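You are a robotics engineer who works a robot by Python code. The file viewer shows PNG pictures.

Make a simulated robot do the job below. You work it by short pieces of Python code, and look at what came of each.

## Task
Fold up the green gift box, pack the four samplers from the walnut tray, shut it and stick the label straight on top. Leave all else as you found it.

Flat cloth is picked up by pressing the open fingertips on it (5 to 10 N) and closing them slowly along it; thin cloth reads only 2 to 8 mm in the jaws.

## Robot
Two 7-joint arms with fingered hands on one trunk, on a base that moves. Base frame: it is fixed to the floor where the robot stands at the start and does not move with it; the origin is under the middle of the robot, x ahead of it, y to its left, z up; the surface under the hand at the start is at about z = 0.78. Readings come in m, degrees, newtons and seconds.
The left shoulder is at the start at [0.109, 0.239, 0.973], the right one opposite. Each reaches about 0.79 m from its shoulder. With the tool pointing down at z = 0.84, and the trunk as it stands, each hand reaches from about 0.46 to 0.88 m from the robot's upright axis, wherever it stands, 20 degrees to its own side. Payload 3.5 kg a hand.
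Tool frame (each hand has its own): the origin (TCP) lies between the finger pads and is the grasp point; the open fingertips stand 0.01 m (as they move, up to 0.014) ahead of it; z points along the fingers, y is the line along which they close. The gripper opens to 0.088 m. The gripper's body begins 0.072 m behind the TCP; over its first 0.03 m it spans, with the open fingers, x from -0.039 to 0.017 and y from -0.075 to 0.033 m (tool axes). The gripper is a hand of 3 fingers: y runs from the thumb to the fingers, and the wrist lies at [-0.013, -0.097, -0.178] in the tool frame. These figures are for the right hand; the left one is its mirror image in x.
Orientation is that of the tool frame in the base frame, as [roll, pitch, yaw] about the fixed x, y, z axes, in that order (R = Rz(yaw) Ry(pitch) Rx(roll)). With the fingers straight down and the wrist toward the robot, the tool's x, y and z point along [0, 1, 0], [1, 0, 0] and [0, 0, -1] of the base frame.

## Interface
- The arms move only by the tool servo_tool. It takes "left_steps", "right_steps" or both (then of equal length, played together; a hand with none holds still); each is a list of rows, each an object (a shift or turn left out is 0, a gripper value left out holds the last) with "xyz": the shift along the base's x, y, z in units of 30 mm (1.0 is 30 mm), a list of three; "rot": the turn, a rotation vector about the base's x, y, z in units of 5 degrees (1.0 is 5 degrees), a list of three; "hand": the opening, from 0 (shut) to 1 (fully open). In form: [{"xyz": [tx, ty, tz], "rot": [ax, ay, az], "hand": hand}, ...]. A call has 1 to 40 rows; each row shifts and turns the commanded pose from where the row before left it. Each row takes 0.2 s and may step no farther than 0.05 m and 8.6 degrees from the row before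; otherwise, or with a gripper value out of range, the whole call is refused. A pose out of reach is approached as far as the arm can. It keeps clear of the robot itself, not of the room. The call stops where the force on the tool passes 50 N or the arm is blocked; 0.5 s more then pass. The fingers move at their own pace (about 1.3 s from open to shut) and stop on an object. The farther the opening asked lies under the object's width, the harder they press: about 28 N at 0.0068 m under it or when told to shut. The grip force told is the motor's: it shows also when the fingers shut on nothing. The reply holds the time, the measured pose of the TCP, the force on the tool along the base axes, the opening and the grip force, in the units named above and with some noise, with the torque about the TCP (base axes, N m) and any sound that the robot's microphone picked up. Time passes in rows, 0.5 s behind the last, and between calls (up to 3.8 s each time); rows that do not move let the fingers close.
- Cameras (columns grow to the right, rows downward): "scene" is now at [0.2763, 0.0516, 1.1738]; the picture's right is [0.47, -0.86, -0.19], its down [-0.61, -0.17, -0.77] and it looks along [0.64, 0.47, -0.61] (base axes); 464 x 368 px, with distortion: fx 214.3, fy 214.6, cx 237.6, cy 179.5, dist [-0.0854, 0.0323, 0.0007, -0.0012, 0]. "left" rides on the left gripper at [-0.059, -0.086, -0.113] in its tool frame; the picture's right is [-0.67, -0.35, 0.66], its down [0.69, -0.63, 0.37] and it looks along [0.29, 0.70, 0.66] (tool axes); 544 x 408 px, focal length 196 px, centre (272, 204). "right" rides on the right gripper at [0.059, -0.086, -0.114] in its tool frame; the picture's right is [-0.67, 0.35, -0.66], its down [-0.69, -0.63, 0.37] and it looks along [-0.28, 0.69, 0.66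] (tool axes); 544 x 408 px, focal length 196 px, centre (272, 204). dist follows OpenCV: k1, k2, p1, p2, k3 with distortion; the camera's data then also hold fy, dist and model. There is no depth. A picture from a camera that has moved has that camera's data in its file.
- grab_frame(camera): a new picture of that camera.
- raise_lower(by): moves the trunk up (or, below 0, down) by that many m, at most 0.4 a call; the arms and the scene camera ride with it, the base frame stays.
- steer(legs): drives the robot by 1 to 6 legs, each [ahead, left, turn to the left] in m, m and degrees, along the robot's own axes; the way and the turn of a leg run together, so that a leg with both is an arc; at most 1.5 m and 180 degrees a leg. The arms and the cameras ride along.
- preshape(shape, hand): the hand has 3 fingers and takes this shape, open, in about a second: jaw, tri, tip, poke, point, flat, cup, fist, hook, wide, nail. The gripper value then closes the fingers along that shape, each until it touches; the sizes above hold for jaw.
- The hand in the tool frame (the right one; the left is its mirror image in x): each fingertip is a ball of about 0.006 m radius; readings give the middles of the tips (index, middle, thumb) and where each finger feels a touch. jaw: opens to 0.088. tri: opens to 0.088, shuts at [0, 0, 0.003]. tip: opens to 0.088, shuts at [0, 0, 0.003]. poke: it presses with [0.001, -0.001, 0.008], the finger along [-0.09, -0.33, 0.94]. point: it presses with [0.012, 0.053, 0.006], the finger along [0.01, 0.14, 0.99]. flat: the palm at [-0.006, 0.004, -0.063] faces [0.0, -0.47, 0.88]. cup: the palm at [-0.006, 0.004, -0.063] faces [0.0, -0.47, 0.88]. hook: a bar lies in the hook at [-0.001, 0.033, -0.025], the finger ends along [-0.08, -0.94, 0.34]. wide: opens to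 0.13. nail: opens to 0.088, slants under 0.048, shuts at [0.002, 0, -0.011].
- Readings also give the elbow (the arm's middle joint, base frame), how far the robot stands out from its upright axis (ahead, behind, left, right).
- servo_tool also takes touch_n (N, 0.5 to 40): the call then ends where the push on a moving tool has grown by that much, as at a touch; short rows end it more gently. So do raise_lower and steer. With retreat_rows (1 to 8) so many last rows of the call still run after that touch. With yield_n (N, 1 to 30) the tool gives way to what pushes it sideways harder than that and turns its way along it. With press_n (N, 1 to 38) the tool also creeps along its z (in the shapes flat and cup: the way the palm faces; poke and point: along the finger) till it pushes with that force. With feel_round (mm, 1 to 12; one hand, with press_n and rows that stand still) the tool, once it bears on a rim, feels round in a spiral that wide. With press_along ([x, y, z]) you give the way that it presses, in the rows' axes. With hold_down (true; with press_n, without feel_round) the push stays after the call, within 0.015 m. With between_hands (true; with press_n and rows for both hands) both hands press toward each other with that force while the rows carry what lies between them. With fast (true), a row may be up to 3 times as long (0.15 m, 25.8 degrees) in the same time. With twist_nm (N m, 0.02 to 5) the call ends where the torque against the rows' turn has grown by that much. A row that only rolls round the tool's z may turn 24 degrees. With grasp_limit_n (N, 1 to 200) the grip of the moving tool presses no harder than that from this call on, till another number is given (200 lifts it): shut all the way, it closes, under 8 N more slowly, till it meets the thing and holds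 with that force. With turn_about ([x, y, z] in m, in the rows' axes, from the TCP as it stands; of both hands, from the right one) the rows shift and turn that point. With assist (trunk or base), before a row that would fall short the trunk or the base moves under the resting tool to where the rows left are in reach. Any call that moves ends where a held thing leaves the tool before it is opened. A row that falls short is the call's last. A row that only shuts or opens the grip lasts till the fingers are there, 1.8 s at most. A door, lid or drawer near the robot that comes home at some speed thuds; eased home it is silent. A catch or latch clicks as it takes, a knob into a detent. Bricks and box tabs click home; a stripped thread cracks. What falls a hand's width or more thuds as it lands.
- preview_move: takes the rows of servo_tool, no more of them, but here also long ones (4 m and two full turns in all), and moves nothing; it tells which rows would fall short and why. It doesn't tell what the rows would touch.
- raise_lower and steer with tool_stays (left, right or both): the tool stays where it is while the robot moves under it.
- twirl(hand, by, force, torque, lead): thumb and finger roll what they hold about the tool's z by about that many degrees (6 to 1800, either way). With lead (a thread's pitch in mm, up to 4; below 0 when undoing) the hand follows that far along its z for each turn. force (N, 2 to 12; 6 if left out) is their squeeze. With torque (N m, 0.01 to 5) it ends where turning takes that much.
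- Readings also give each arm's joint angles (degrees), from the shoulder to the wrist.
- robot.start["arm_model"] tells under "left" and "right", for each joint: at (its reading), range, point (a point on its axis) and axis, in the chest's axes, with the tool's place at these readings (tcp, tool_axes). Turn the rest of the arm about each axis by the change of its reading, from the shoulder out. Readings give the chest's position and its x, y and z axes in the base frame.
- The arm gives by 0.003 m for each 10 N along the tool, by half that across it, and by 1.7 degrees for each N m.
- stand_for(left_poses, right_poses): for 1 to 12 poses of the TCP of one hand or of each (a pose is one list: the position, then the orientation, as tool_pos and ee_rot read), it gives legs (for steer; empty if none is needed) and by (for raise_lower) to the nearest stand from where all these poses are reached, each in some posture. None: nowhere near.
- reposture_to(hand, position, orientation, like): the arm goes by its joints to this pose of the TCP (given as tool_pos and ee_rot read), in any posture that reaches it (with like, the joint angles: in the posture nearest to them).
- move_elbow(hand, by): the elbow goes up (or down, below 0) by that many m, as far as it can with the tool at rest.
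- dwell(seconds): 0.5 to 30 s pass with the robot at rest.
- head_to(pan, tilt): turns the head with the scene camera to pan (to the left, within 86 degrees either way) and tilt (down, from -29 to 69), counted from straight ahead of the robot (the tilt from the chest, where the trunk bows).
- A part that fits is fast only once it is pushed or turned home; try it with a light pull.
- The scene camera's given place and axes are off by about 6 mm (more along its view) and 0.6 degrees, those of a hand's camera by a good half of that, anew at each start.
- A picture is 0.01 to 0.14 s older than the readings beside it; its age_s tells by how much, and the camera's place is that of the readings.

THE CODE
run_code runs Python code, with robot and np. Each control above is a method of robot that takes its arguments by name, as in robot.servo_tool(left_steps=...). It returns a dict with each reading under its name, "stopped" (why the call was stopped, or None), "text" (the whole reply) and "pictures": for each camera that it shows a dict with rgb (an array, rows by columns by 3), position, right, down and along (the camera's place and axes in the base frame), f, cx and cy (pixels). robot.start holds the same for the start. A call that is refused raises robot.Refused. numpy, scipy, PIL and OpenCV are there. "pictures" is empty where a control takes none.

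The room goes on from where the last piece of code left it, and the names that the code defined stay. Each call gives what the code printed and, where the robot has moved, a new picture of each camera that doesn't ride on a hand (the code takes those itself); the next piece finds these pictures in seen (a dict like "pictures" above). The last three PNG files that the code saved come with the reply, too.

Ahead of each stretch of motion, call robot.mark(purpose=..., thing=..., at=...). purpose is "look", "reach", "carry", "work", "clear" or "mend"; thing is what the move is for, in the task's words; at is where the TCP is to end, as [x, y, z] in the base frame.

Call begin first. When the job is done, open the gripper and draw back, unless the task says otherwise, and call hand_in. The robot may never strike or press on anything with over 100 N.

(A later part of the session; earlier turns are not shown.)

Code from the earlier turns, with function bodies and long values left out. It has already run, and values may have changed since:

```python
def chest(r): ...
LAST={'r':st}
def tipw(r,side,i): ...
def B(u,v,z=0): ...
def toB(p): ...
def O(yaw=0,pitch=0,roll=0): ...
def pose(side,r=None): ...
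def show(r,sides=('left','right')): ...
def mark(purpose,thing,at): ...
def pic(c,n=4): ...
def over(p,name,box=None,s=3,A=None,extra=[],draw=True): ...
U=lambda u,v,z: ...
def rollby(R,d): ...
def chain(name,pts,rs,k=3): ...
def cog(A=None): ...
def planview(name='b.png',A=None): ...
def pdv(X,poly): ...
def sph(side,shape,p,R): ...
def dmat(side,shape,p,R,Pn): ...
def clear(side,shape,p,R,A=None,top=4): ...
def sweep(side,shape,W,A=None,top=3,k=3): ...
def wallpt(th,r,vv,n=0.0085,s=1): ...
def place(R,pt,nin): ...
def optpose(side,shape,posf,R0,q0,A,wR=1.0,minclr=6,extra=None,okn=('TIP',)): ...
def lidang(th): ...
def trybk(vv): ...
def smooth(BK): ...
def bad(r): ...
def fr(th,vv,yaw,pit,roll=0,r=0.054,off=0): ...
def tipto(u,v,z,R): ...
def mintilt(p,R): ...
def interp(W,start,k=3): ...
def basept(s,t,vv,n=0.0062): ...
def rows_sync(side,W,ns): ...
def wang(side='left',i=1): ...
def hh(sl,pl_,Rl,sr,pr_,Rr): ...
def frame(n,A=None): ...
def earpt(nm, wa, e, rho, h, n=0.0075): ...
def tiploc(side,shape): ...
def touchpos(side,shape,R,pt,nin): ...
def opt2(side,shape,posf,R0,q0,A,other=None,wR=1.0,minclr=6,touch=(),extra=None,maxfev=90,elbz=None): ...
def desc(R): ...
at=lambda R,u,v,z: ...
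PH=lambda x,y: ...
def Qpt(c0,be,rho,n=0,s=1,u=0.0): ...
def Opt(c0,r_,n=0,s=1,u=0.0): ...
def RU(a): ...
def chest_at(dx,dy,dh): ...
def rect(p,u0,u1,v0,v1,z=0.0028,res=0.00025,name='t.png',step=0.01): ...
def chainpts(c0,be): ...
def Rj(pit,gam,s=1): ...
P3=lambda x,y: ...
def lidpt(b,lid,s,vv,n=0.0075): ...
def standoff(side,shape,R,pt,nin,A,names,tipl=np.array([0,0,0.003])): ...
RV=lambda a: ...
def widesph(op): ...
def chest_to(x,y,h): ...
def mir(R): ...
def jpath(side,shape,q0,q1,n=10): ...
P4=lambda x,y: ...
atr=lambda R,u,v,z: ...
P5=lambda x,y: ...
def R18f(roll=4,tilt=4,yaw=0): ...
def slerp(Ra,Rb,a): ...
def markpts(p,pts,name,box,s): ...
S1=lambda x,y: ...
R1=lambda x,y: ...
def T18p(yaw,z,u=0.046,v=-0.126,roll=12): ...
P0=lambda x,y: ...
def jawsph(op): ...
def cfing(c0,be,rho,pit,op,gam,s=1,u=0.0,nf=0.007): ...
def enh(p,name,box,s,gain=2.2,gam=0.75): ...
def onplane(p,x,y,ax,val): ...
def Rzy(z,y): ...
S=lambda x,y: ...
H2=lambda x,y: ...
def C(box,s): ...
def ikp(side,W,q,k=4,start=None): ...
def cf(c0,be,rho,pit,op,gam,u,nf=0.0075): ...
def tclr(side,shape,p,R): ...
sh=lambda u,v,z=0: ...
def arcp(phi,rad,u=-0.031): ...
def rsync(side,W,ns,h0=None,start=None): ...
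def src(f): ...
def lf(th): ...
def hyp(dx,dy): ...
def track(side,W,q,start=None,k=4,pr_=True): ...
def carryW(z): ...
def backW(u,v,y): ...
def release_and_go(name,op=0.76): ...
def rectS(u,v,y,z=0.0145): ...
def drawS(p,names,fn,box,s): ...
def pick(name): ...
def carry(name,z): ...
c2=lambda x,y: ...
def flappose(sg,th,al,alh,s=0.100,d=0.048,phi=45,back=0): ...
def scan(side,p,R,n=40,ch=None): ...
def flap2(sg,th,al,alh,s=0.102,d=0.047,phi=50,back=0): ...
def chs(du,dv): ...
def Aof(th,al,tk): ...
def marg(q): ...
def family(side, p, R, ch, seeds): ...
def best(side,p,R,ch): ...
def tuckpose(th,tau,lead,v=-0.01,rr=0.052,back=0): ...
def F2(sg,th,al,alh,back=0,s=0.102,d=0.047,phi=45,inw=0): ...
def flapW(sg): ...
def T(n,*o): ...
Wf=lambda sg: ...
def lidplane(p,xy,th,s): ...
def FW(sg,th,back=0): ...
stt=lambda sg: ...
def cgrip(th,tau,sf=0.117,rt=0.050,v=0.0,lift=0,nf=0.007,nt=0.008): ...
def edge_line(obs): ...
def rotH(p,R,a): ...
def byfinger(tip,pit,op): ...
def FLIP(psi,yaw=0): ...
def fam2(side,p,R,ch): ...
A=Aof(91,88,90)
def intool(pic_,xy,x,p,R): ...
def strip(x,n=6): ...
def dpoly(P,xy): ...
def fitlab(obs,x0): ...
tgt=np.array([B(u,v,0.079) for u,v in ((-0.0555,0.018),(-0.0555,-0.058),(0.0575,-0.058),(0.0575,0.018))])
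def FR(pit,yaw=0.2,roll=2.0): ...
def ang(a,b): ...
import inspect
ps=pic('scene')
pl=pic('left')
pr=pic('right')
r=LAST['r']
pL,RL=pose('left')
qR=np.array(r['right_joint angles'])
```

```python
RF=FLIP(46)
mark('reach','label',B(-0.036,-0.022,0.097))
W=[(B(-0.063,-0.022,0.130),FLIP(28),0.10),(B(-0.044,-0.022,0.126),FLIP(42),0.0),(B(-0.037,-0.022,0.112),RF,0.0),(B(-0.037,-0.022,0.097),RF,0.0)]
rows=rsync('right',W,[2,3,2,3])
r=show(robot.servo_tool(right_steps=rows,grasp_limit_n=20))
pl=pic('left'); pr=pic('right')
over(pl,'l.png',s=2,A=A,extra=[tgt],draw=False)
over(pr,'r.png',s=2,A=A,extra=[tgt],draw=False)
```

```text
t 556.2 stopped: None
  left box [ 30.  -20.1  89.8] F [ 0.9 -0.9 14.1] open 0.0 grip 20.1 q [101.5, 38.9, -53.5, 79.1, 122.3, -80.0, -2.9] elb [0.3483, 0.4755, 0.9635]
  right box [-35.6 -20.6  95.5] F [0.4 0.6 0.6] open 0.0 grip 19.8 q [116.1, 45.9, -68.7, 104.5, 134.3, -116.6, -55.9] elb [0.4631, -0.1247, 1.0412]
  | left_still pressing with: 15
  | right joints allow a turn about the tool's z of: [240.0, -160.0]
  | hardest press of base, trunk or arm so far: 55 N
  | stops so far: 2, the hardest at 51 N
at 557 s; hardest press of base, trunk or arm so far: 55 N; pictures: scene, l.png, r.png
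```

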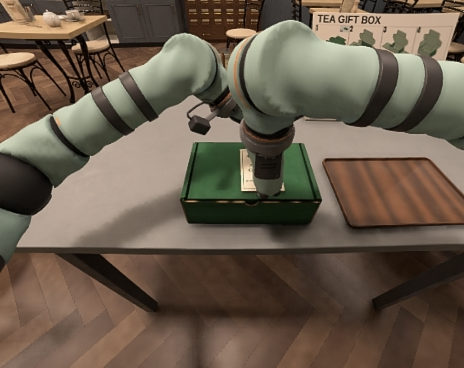

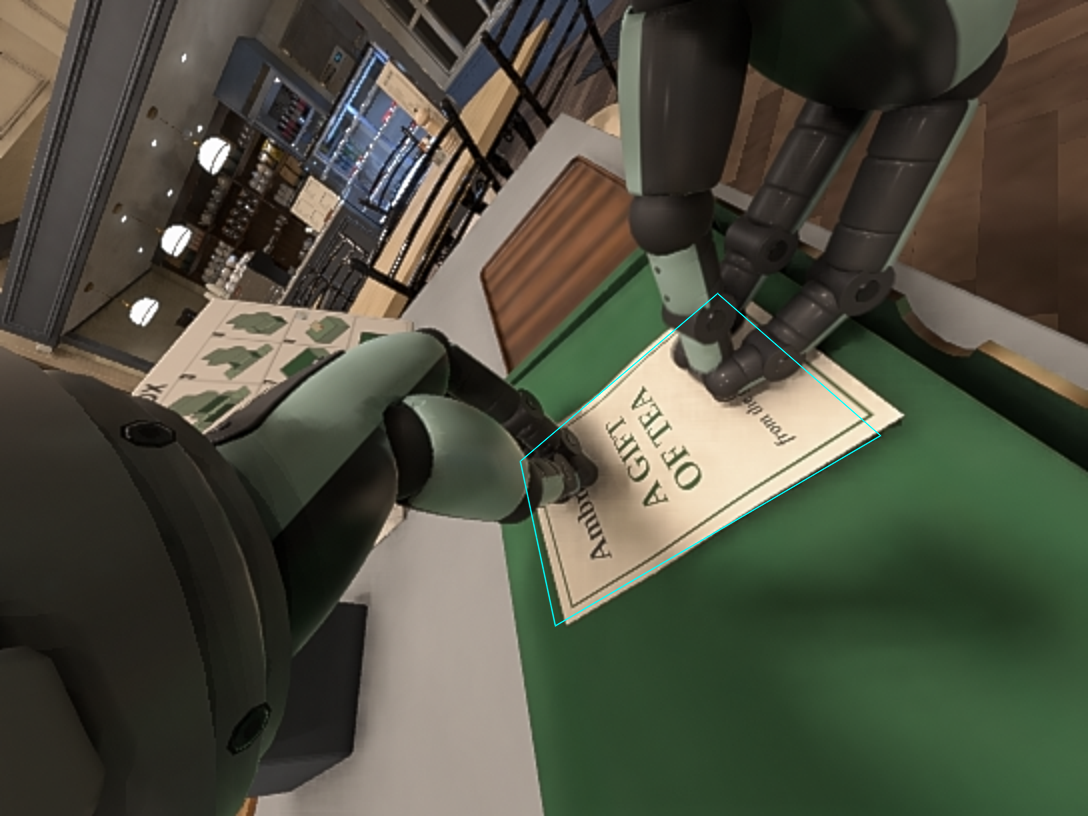

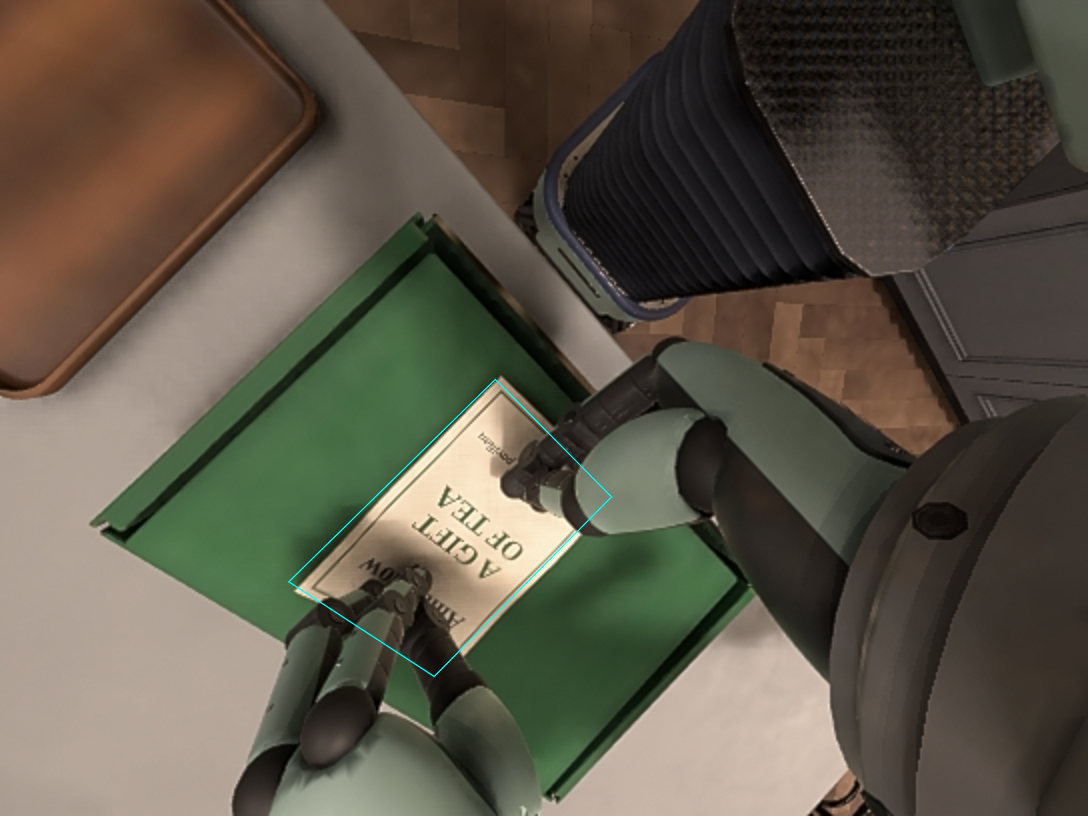

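```python
r=LAST['r']; ch_=chest(r)
pL,RL=pose('left'); qR=np.array(r['right_joint angles']); qL=np.array(r['left_joint angles'])
for psi in (42,46):
  for u in (-0.036,-0.015,-0.005,0.0):
    print(psi,u,[hh(0.0,pL,RL,0.0,B(u,v,0.090),FLIP(psi)) for v in (0.005,-0.02,-0.045)])
pR,RR=B(-0.036,-0.021,0.090),RF
for yaw,pit in ((-84,5),(-95,5),(-105,5),(-95,15),(-105,15)):
  for u in (0.045,0.03,0.005):
    print(yaw,pit,u,[hh(0.0,B(u,v,0.089),O(yaw,pit),0.0,pR,RR) for v in (0.005,-0.02,-0.045)])
```

```text
42 -0.036 ['cam~flange:11', 'cam~flange:32', 'idx1~thbTIP:43']
42 -0.015 ['cam~flange:3', 'idx0~thbTIP:23', 'idx1~thbTIP:24']
42 -0.005 ['cam~flange:-3', 'idx0~thbTIP:13', 'idx0~thbTIP:15']
42 0.0 ['cam~flange:-5', 'idx0~thbTIP:9', 'idx1~thb0:10']
46 -0.036 ['cam~flange:7', 'cam~flange:29', 'idx1~thbTIP:43']
46 -0.015 ['cam~flange:-1', 'cam~flange:20', 'idx1~thbTIP:24']
46 -0.005 ['cam~flange:-5', 'idx0~thbTIP:13', 'idx1~thb0:14']
46 0.0 ['cam~flange:-6', 'idx0~thbTIP:9', 'idx1~thb1:10']
-84 5 0.045 ['idx1~thbTIP:58', 'cam~flange:36', 'cam~flange:17']
-84 5 0.03 ['idx1~thbTIP:43', 'cam~flange:30', 'cam~flange:8']
-84 5 0.005 ['idx1~thb0:20', 'idx0~thbTIP:19', 'cam~flange:-2']
-95 5 0.045 ['idx1~thbTIP:56', 'idx1~thbTIP:56', 'cam~flange:38']
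-95 5 0.03 ['idx1~thb0:41', 'idx0~thbTIP:41', 'cam~flange:28']
-95 5 0.005 ['idx2~thb1:17', 'idx0~thbTIP:17', 'cam~flange:16']
-105 5 0.045 ['idx2~thb0:53', 'idx1~thbTIP:53', 'cam~flange:57']
-105 5 0.03 ['idx2~thb1:38', 'idx1~thbTIP:39', 'cam~flange:46']
-105 5 0.005 ['idx2~thb1:15', 'idx0~thbTIP:15', 'thb0~thbTIP:25']
-95 15 0.045 ['idx1~thbTIP:57', 'idx0~thbTIP:56', 'cam~flange:57']
-95 15 0.03 ['idx1~thbTIP:43', 'idx0~thbTIP:41', 'thb1~thbTIP:47']
-95 15 0.005 ['idx1~thb0:20', 'idx0~thbTIP:17', 'thb1~thbTIP:22']
-105 15 0.045 ['idx1~thbTIP:55', 'idx1~thbTIP:54', 'idx0~thbTIP:61']
-105 15 0.03 ['idx1~thbTIP:41', 'idx0~thbTIP:39', 'idx0~thbTIP:48']
-105 15 0.005 ['idx1~thb0:19', 'idx0~thbTIP:15', 'thb0~thbTIP:25']
at 557 s; hardest press of base, trunk or arm so far: 55 N; pictures: none, as the robot has not moved
```

```python
mark('work','label',B(-0.036,-0.021,0.089))
r=show(robot.servo_tool(right_steps=[{}]*9,press_n=12,press_along=[0,0,-1],hold_down=True))
pl=pic('left'); pr=pic('right')
over(pl,'l.png',s=2,A=A,extra=[tgt],draw=False)
over(pr,'r.png',s=2,A=A,extra=[tgt],draw=False)
```

```text
t 558.9 stopped: None
  left box [ 29.9 -20.   89.8] F [ 0.7 -1.3 14.7] open 0.0 grip 19.7 q [101.4, 38.7, -53.5, 78.9, 122.3, -80.0, -3.1] elb [0.3484, 0.4746, 0.9619]
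  right box [-38.9 -20.1  84.9] F [-0.8  0.8  9.7] open 0.0 grip 4.7 q [114.4, 45.6, -68.8, 105.4, 132.2, -115.6, -55.8] elb [0.4656, -0.1213, 1.0356]
  | left_mean force: [1.47, -1.02, 14.2]
  | left_still pressing with: 15
  | right_mean force: [-1.3, 0.98, 6.11]
  | right_still pressing with: 12
  | right_touch: [-, [-0.0093, 0.0137, -0.0009], -]
  | right joints allow a turn about the tool's z of: [230.0, -160.0]
  | hardest press of base, trunk or arm so far: 55 N
  | stops so far: 2, the hardest at 51 N
at 559 s; hardest press of base, trunk or arm so far: 55 N; pictures: scene, l.png, r.png
```

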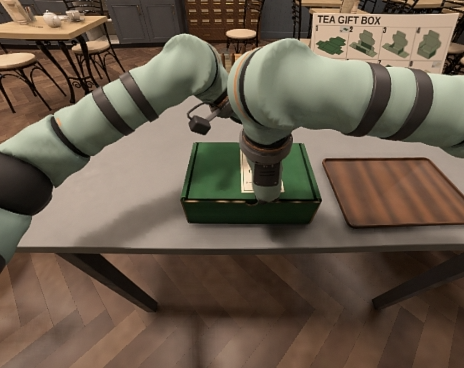

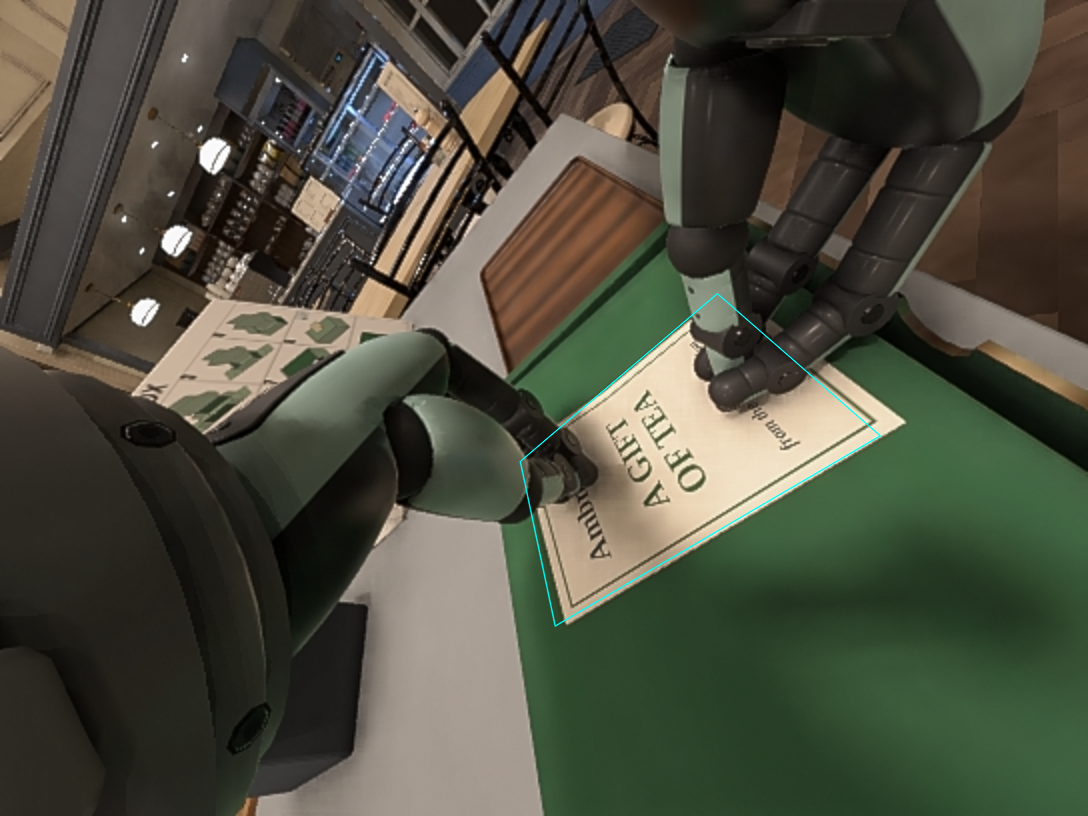

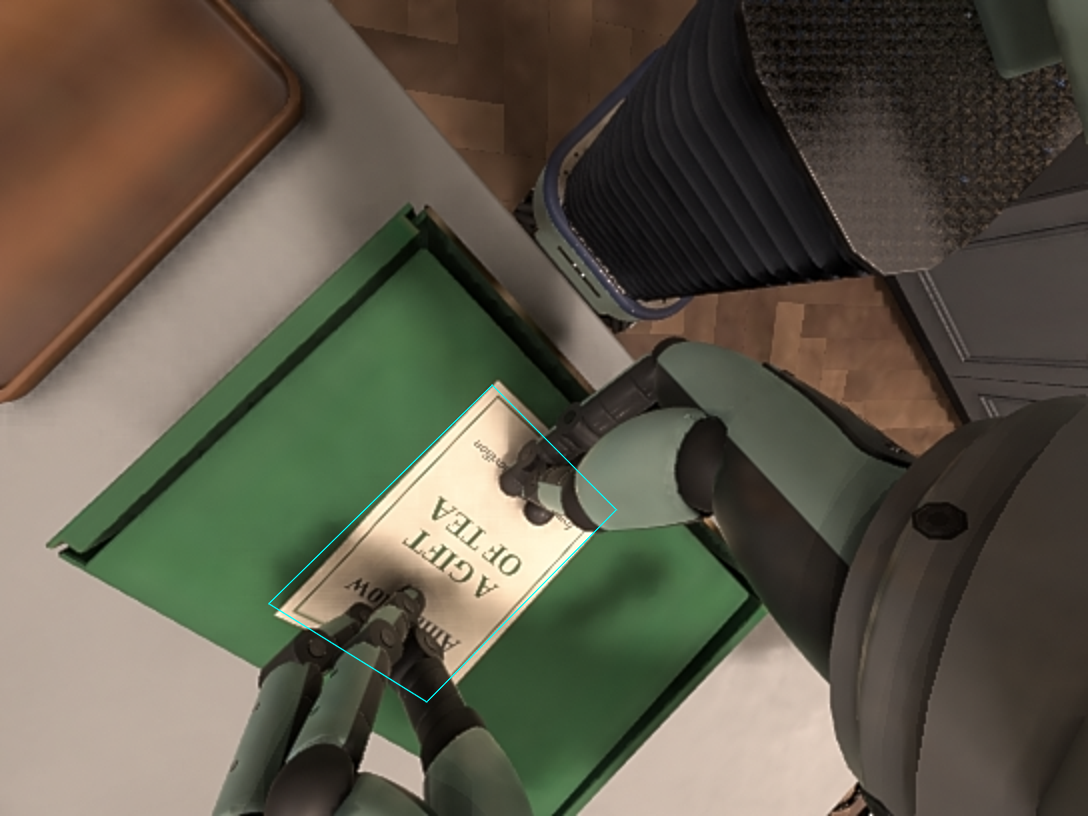

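```python
c2=lambda x,y:((x+.5)/2-.5,(y+.5)/2-.5)
def zl(u): return 0.0775+ (u+0.0735)/0.149*0.003
for nm,p,xy in [('L near-left',pl,(906,422)),('L far-left',pl,(567,625)),('R near-right',pr,(500,381)),('R far-right',pr,(274,615)),('R left-edge a',pr,(588,538)),('R left-edge b',pr,(458,682))]:
    q=onplane(p,*c2(*xy),2,0.079); q=onplane(p,*c2(*xy),2,zl(q[0]/1000)+0.0005); print(nm,q)
print(np.round([toB(t)*1000 for t in tgt],1) if np.abs(np.array(tgt)).max()>0.3 else np.array(tgt)*1000)
enh(pr,'r.png',(0,80,400,408),3,1.2,0.85)
enh(pl,'l.png',(220,60,544,408),3,1.2,0.85)
```

```text
L near-left [-61.4  18.3  78.2]
L far-left [50.7 20.7 80.5]
R near-right [-58.7 -56.4  78.3]
R far-right [ 58.8 -53.5  80.7]
R left-edge a [-38.3  18.7  78.7]
R left-edge b [42.6 21.7 80.4]
[[-55.5  18.   79. ]
 [-55.5 -58.   79. ]
 [ 57.5 -58.   79. ]
 [ 57.5  18.   79. ]]
at 559 s; hardest press of base, trunk or arm so far: 55 N; pictures: r.png, l.png
```

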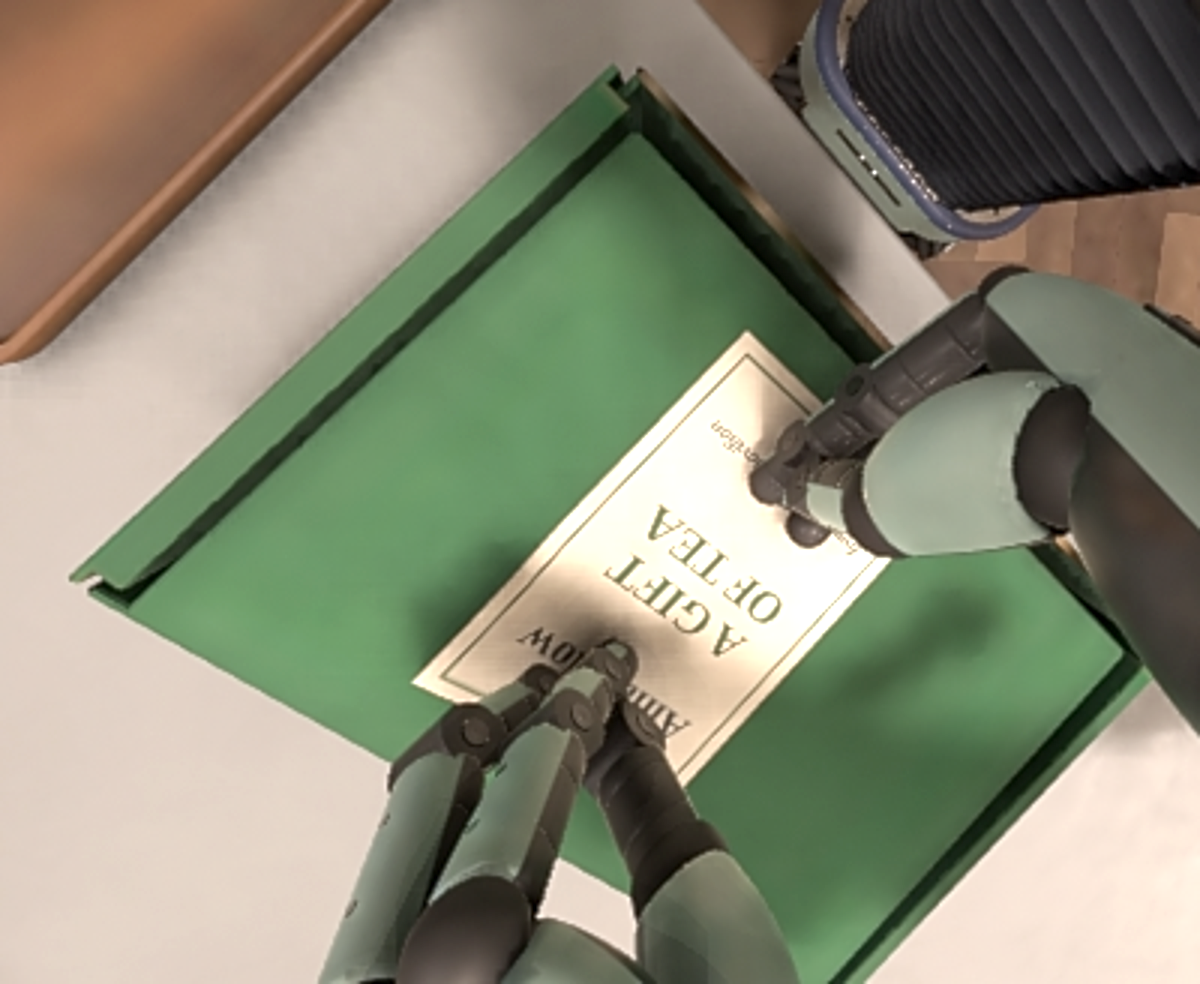

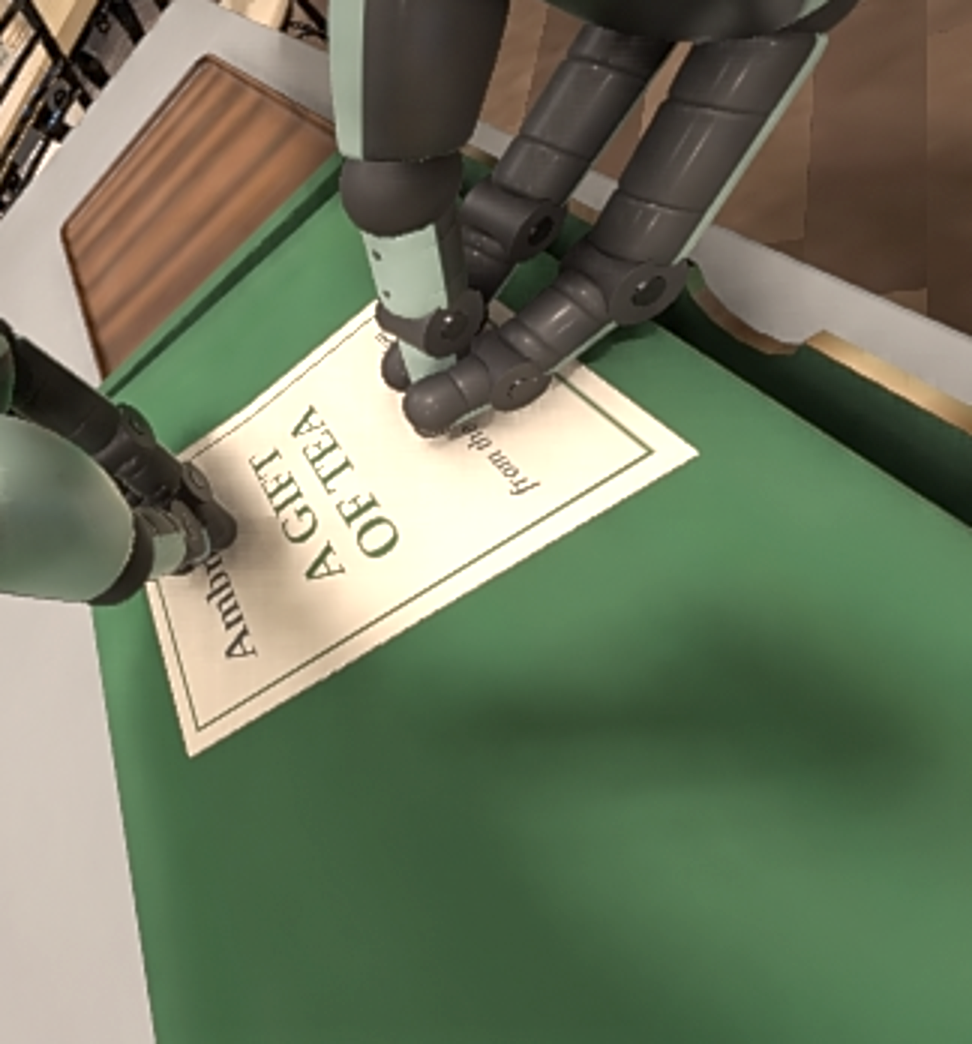

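```python
r=LAST['r']; ch_=chest(r); qL=np.array(r['left_joint angles'])
RL2=O(-94,10)
pL,RL=pose('left')
st0=(pL+np.array([0,0,-0.005]),RL)
W=[(B(0.028,-0.019,0.099),RL),(B(0.008,-0.018,0.100),RL2),(B(0.003,-0.018,0.093),RL2)]
track('left',W,qL)
pR,RR=pose('right')
for p,R in W: print(hh(0.0,p,R,0.0,pR,RR),clear('left',0.0,p,R,A))
mark('reach','label',B(0.003,-0.018,0.093))
rows=rsync('left',W,[2,2,2],start=st0)
r=show(robot.servo_tool(left_steps=rows))
pl=pic('left'); pr=pic('right')
over(pl,'l.png',s=2,A=A,extra=[tgt],draw=False)
over(pr,'r.png',s=2,A=A,extra=[tgt],draw=False)
```

```text
l [ 28. -19.  99.] [102  39 -53  78 124 -81  -3] e0.000 elbB [-140.  313.  188.] wrB [ 28.  94. 267.]
   l [  8. -18. 100.] [ 98  39 -49  79 131 -84 -13] e0.000 elbB [-143.  320.  171.] wrB [ 29. 107. 258.]
   l [  3. -18.  93.] [ 97  39 -49  81 130 -83 -13] e0.000 elbB [-144.  323.  166.] wrB [ 24. 107. 251.]
cam~flange:30 thbTIP-lid:11 midTIP-lid:12 idxTIP-lid:12 thb0-lid:17
idxTIP~thbTIP:24 thbTIP-lid:12 midTIP-lid:14 idxTIP-lid:14 thb0-lid:17
idxTIP~thbTIP:18 thbTIP-lid:5 midTIP-lid:7 idxTIP-lid:7 thb0-lid:10
t 561.0 stopped: None
  left box [  3.4 -18.   89.1] F [ 1.2 -0.3  0.8] open 0.0 grip 20.0 q [97.2, 39.4, -49.1, 81.9, 129.3, -82.7, -11.9] elb [0.346, 0.4799, 0.9456]
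  right box [-38.5 -20.4  84.9] F [-3.9 -0.6 11.9] open 0.0 grip 4.5 q [114.5, 45.6, -68.9, 105.5, 132.3, -115.7, -55.7] elb [0.4656, -0.1213, 1.0356]
  | right_still pressing with: 12
  | right_touch: [-, [-0.0091, 0.0117, -0.0017], -]
  | left joints allow a turn about the tool's z of: [50.0, -50.0]
  | hardest press of base, trunk or arm so far: 55 N
  | stops so far: 2, the hardest at 51 N
at 561 s; hardest press of base, trunk or arm so far: 55 N; pictures: scene, l.png, r.png
```

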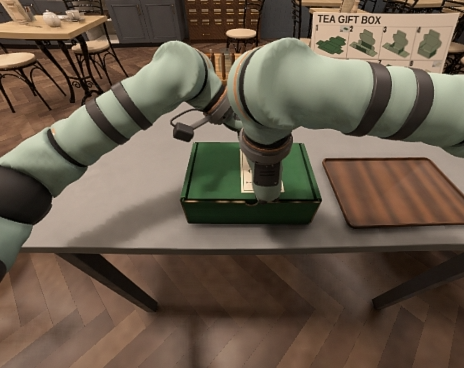

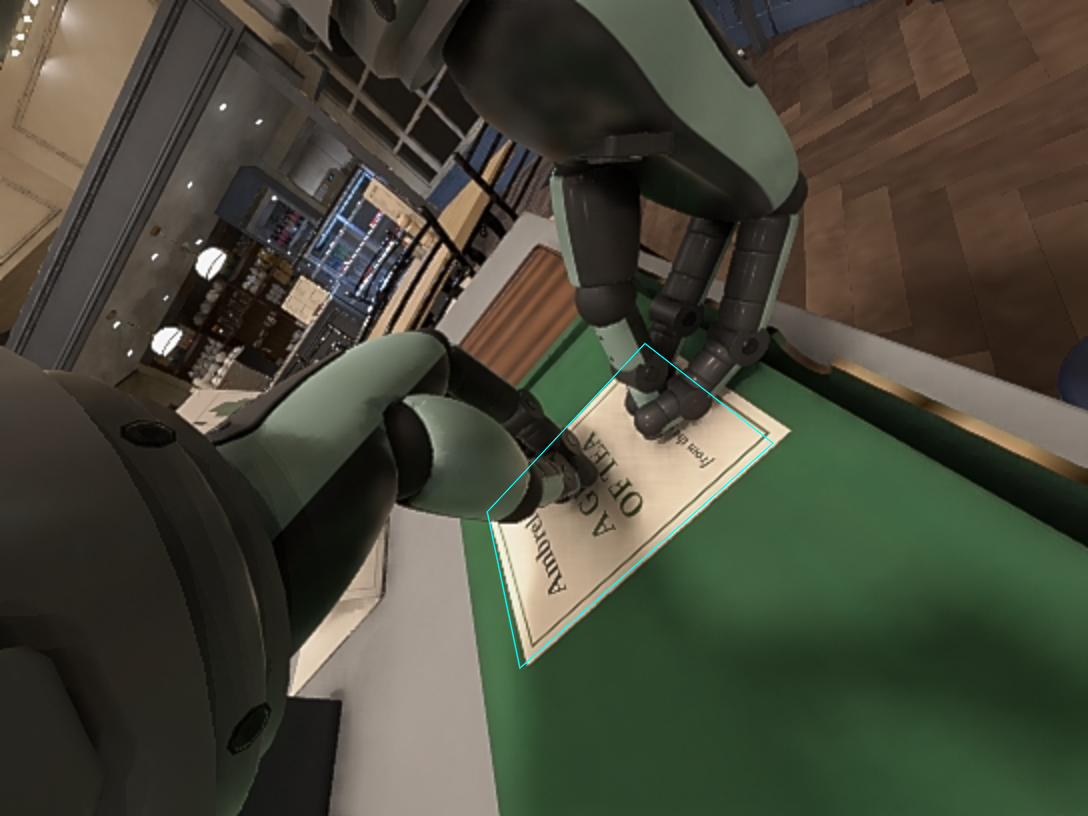

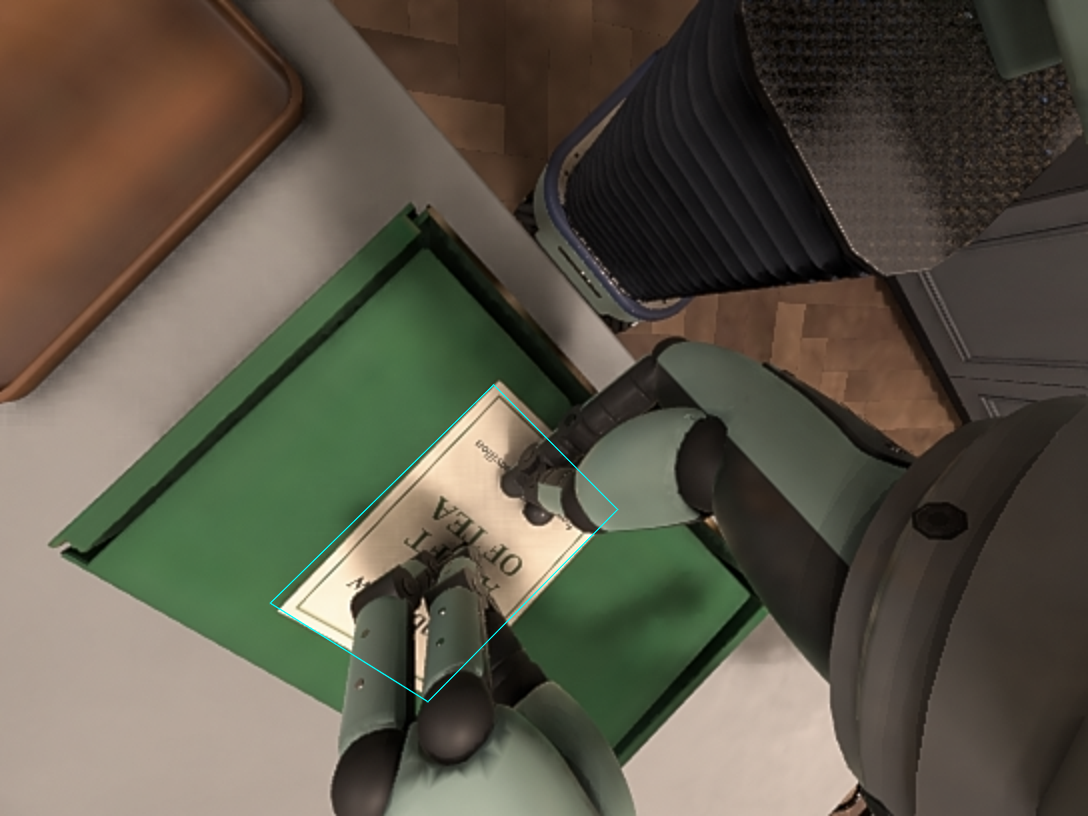

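```python
mark('work','label',B(0.046,-0.018,0.089))
r=show(robot.servo_tool(left_steps=[{}]*7,press_n=12,press_along=[0,0,-1]))
r=show(robot.servo_tool(left_steps=[sh(0.0048,0)]*9+[{}]*2,press_n=8,press_along=[0,0,-1]))
pl=pic('left'); pr=pic('right')
over(pl,'l.png',s=2,A=A,extra=[tgt],draw=False)
over(pr,'r.png',s=2,A=A,extra=[tgt],draw=False)
```

```text
t 562.7 stopped: None
  left box [  2.4 -16.7  88.2] F [ 0.2 -0.4 10.8] open 0.0 grip 19.7 q [97.0, 39.3, -49.1, 82.0, 129.0, -82.5, -12.0] elb [0.3442, 0.4834, 0.9457]
  right box [-38.6 -20.4  84.7] F [ 0.6  1.9 13.3] open 0.0 grip 4.6 q [114.4, 45.6, -68.8, 105.4, 132.1, -115.7, -55.9] elb [0.4656, -0.1213, 1.0356]
  | left_mean force: [1.46, 0.08, 10.75]
  | right_mean force: [-2.48, -1.1, 12.01]
  | right_still pressing with: 12
  | right_touch: [-, [-0.0091, 0.0121, -0.0027], -]
  | left joints allow a turn about the tool's z of: [50.0, -60.0]
  | hardest press of base, trunk or arm so far: 55 N
  | stops so far: 2, the hardest at 51 N
t 565.1 stopped: None
  left box [ 44.7 -17.8  89.4] F [-2.1  0.2  7.9] open 0.0 grip 20.0 q [100.1, 34.2, -48.3, 66.9, 132.3, -87.6, -19.0] elb [0.3517, 0.4538, 0.9513]
  right box [-38.4 -20.5  84.7] F [-1.2  1.1 11.5] open 0.0 grip 4.9 q [114.4, 45.7, -68.8, 105.5, 132.1, -115.7, -55.9] elb [0.4656, -0.1213, 1.0356]
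  | left_mean force: [-3.05, -0.16, 7.8]
  | right_mean force: [-0.25, 1.35, 11.97]
  | right_still pressing with: 12
  | right_touch: [-, [-0.0083, 0.0121, -0.0016], -]
  | left joints allow a turn about the tool's z of: [40.0, -50.0]
  | hardest press of base, trunk or arm so far: 55 N
  | stops so far: 2, the hardest at 51 N
at 565 s; hardest press of base, trunk or arm so far: 55 N; pictures: scene, l.png, r.png
```

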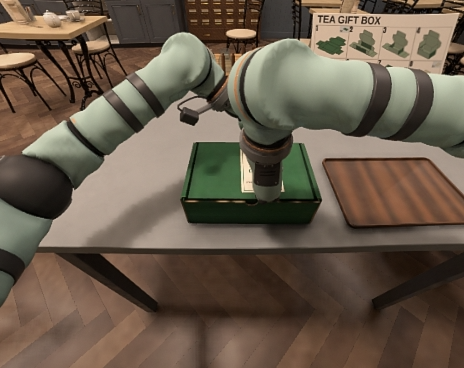

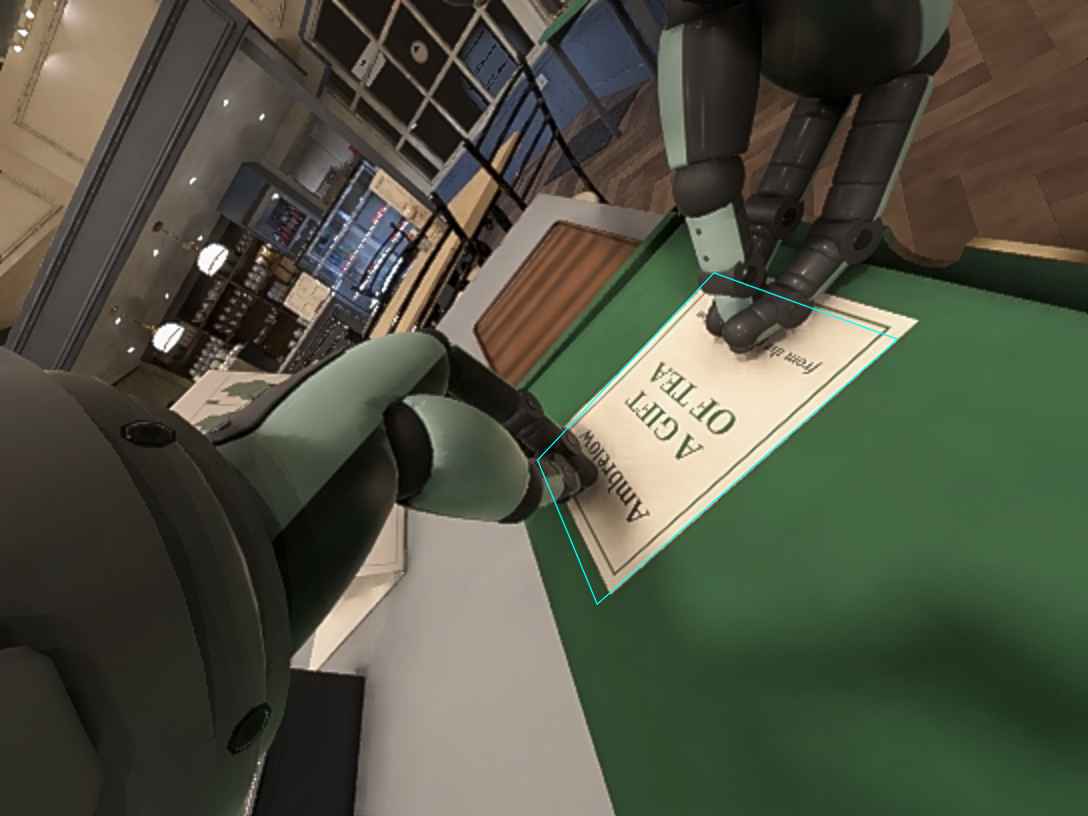

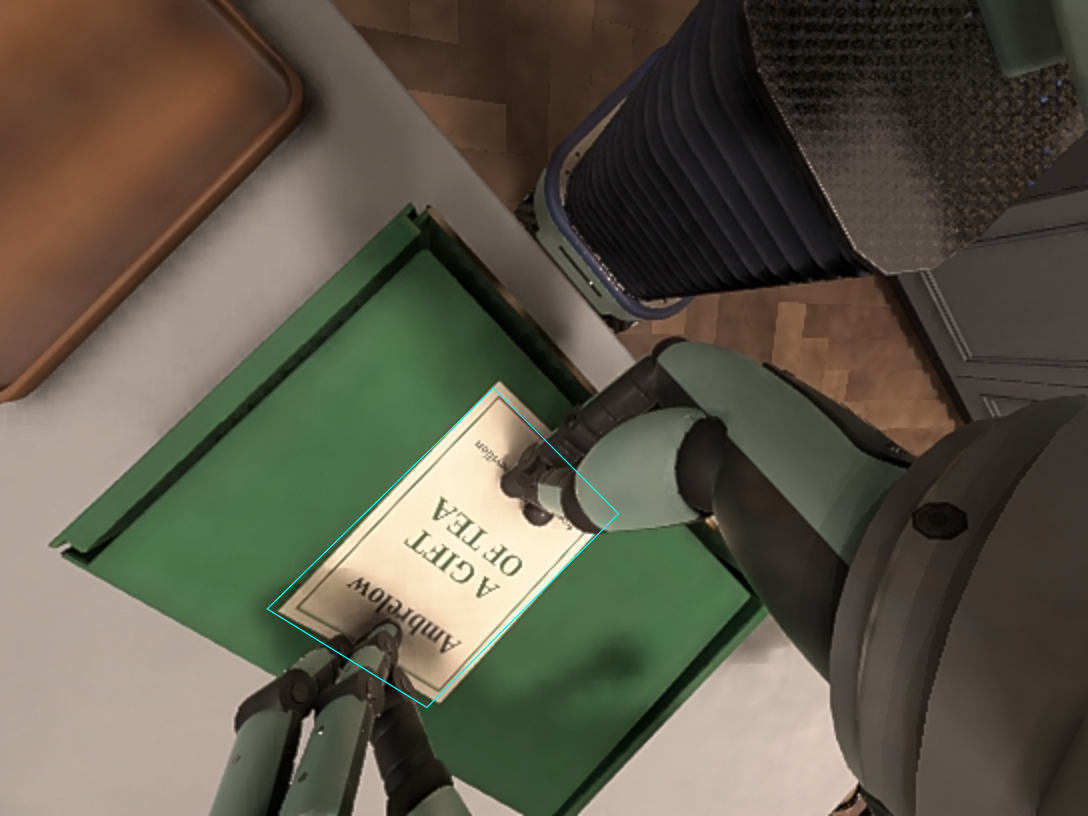

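```python
pts=[(0.0447,-0.018),(0.044,0.008),(0.003,0.008),(0.003,-0.044),(0.044,-0.044)]
pR,RR=pose('right')
for u,v in pts: print(u,v,hh(0.0,B(u,v,0.089),RL2,0.0,pR,RR))
for v in (-0.045,0.008): print('right at',v,hh(0.0,B(0.044,-0.044,0.089),RL2,0.0,B(-0.038,v,0.085),RF))
rows=[]
for a,b in zip(pts[:-1],pts[1:]):
    d=np.array(b)-np.array(a); n=int(np.ceil(np.linalg.norm(d)/0.009))
    rows+=[sh(*(d/n))]*n
rows+=[{}]*2
print(len(rows))
mark('work','label',B(0.044,-0.044,0.089))
r=show(robot.servo_tool(left_steps=rows,press_n=8,press_along=[0,0,-1],hold_down=True))
pl=pic('left'); pr=pic('right')
over(pl,'l.png',s=2,A=A,extra=[tgt],draw=False)
over(pr,'r.png',s=2,A=A,extra=[tgt],draw=False)
```

```text
0.0447 -0.018 idx0~thbTIP:58
0.044 0.008 idx1~thbTIP:59
0.003 0.008 idx1~thb1:21
0.003 -0.044 thb1~thb0:24
0.044 -0.044 cam~flange:46
right at -0.045 idx0~thbTIP:57
right at 0.008 cam~flange:28
21
t 569.5 stopped: None
  left box [ 43.8 -44.6  88. ] F [-3.2  0.8  7.7] open 0.0 grip 19.9 q [101.4, 30.1, -48.2, 64.1, 130.0, -87.0, -18.4] elb [0.3595, 0.4319, 0.953]
  right box [-38.4 -20.5  84.7] F [-0.3  1.3 11.8] open 0.0 grip 5.5 q [114.4, 45.7, -68.8, 105.5, 132.0, -115.7, -55.9] elb [0.4656, -0.1213, 1.0356]
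  | left_mean force: [-3.48, -0.68, 8.57]
  | left_still pressing with: 8
  | right_mean force: [-0.25, 1.43, 11.71]
  | right_still pressing with: 12
  | right_touch: [-, [-0.0101, 0.0117, -0.0028], -]
  | left joints allow a turn about the tool's z of: [30.0, -40.0]
  | hardest press of base, trunk or arm so far: 55 N
  | stops so far: 2, the hardest at 51 N
at 570 s; hardest press of base, trunk or arm so far: 55 N; pictures: scene, l.png, r.png
```

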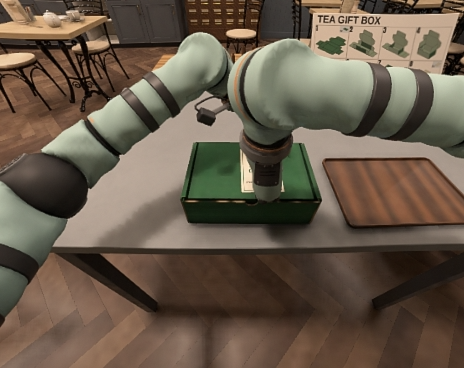

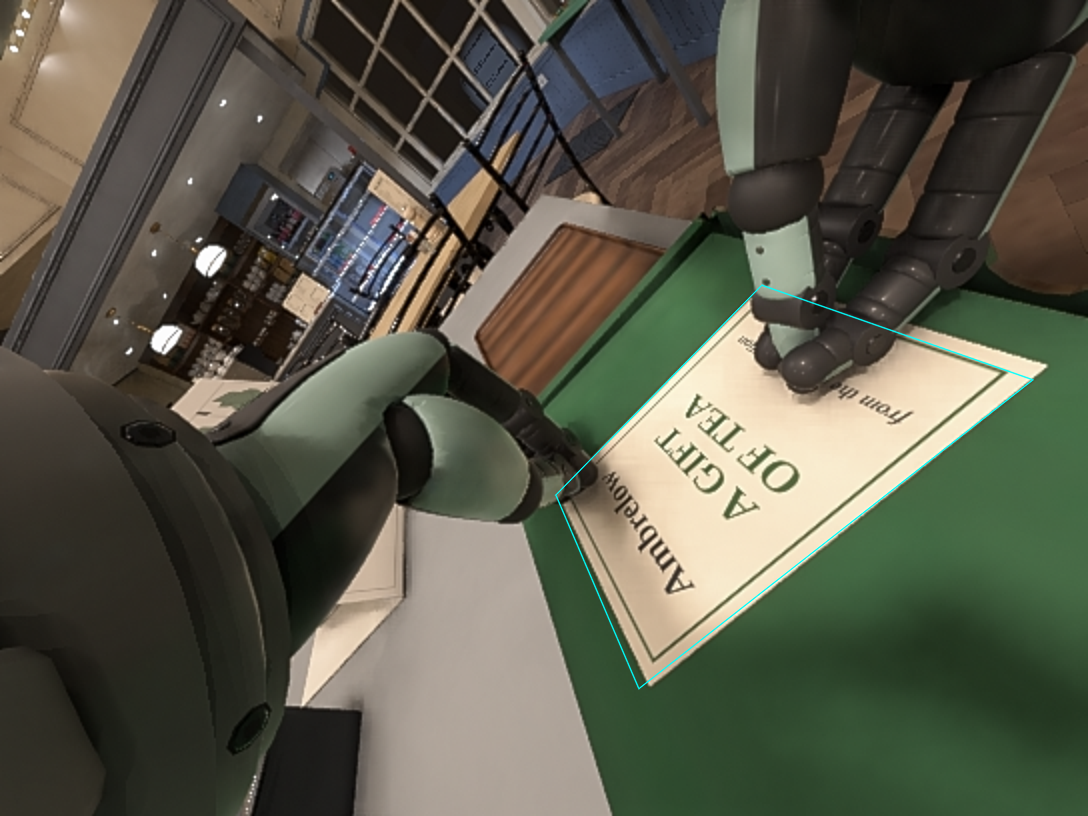

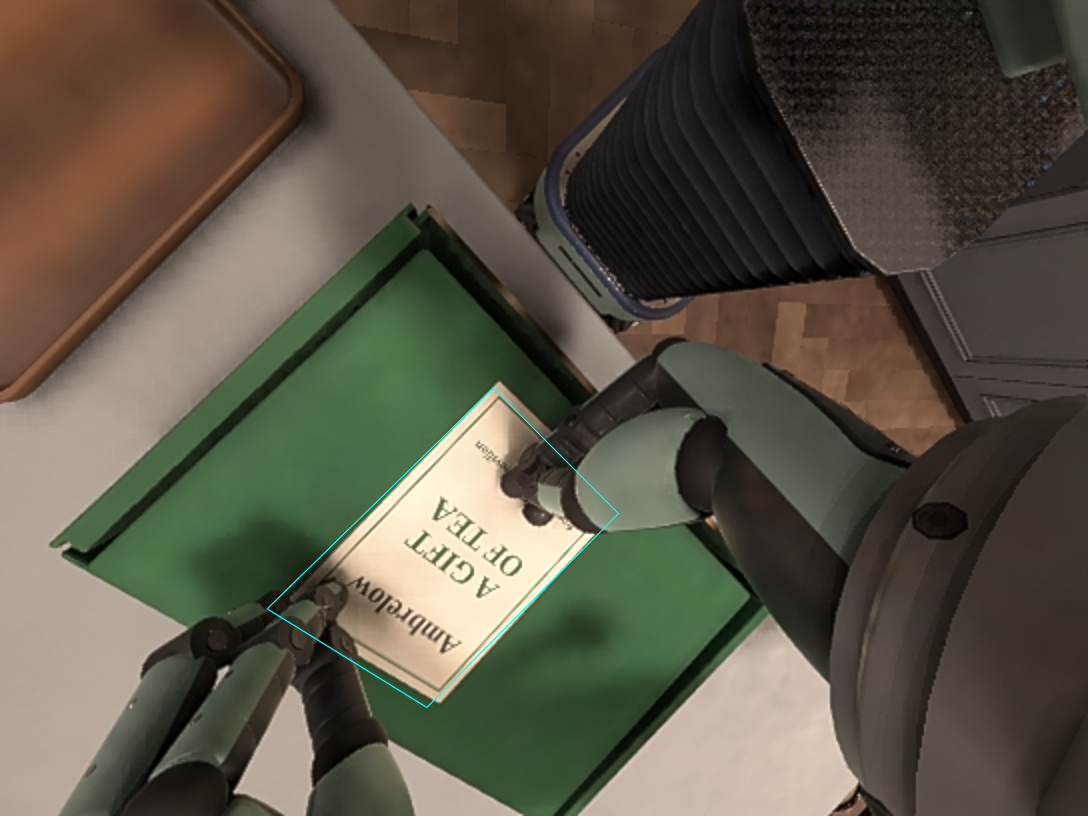

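```python
r=LAST['r']; ch_=chest(r); pL,RL=pose('left'); pR,RR=pose('right'); z0=toB(pR)[2]
RF2=FLIP(56)
W=[(B(-0.032,-0.014,z0),RF2),(B(-0.032,-0.002,z0),RF2),(B(-0.032,-0.052,z0),RF2)]
track('right',W,np.array(r['right_joint angles']))
cl=[hh(0.0,pL,RL,0.0,p,R) for p,R in W]; print(cl)
ok=min(float(c.split(':')[-1]) for c in cl)>=12
print(ok)
if ok:
    mark('work','label',W[-1][0])
    rows=rsync('right',W,[3,2,6])+[{}]*2
    r=show(robot.servo_tool(right_steps=rows,press_n=7,press_along=[0,0,-1]))
    pl=pic('left'); pr=pic('right')
    over(pl,'l.png',s=2,A=A,extra=[tgt],draw=False)
    over(pr,'r.png',s=2,A=A,extra=[tgt],draw=False)
```

```text
r [-32. -14.  85.] [ 115   42  -70   93  143 -119  -61] e0.000 elbB [-137. -273.  252.] wrB [-51.  -1. 286.]
   r [-32.  -2.  85.] [ 116   40  -70   92  143 -119  -61] e0.000 elbB [-135. -262.  252.] wrB [-51.  11. 286.]
   r [-32. -52.  85.] [ 113   49  -69   98  144 -120  -63] e0.000 elbB [-146. -308.  251.] wrB [-51. -39. 286.]
['cam~flange:24', 'cam~flange:15', 'idx1~thb1:48']
True
t 572.3 stopped: None
  left box [ 44.  -44.4  89.5] F [-1.4 -0.9  8. ] open 0.0 grip 19.9 q [101.5, 30.2, -48.1, 64.2, 129.9, -86.9, -18.3] elb [0.3619, 0.4318, 0.9522]
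  right box [-30.1 -52.3  85.3] F [0.3 2.6 8.2] open 0.0 grip 5.1 q [114.1, 49.1, -69.4, 99.1, 143.9, -119.3, -62.2] elb [0.4614, -0.1413, 1.0357]
  | left_mean force: [-0.57, -0.34, 8.6]
  | left_still pressing with: 8
  | right_mean force: [-0.95, 2.22, 6.58]
  | right joints allow a turn about the tool's z of: [240.0, -160.0]
  | hardest press of base, trunk or arm so far: 55 N
  | stops so far: 2, the hardest at 51 N
at 572 s; hardest press of base, trunk or arm so far: 55 N; pictures: scene, l.png, r.png
```

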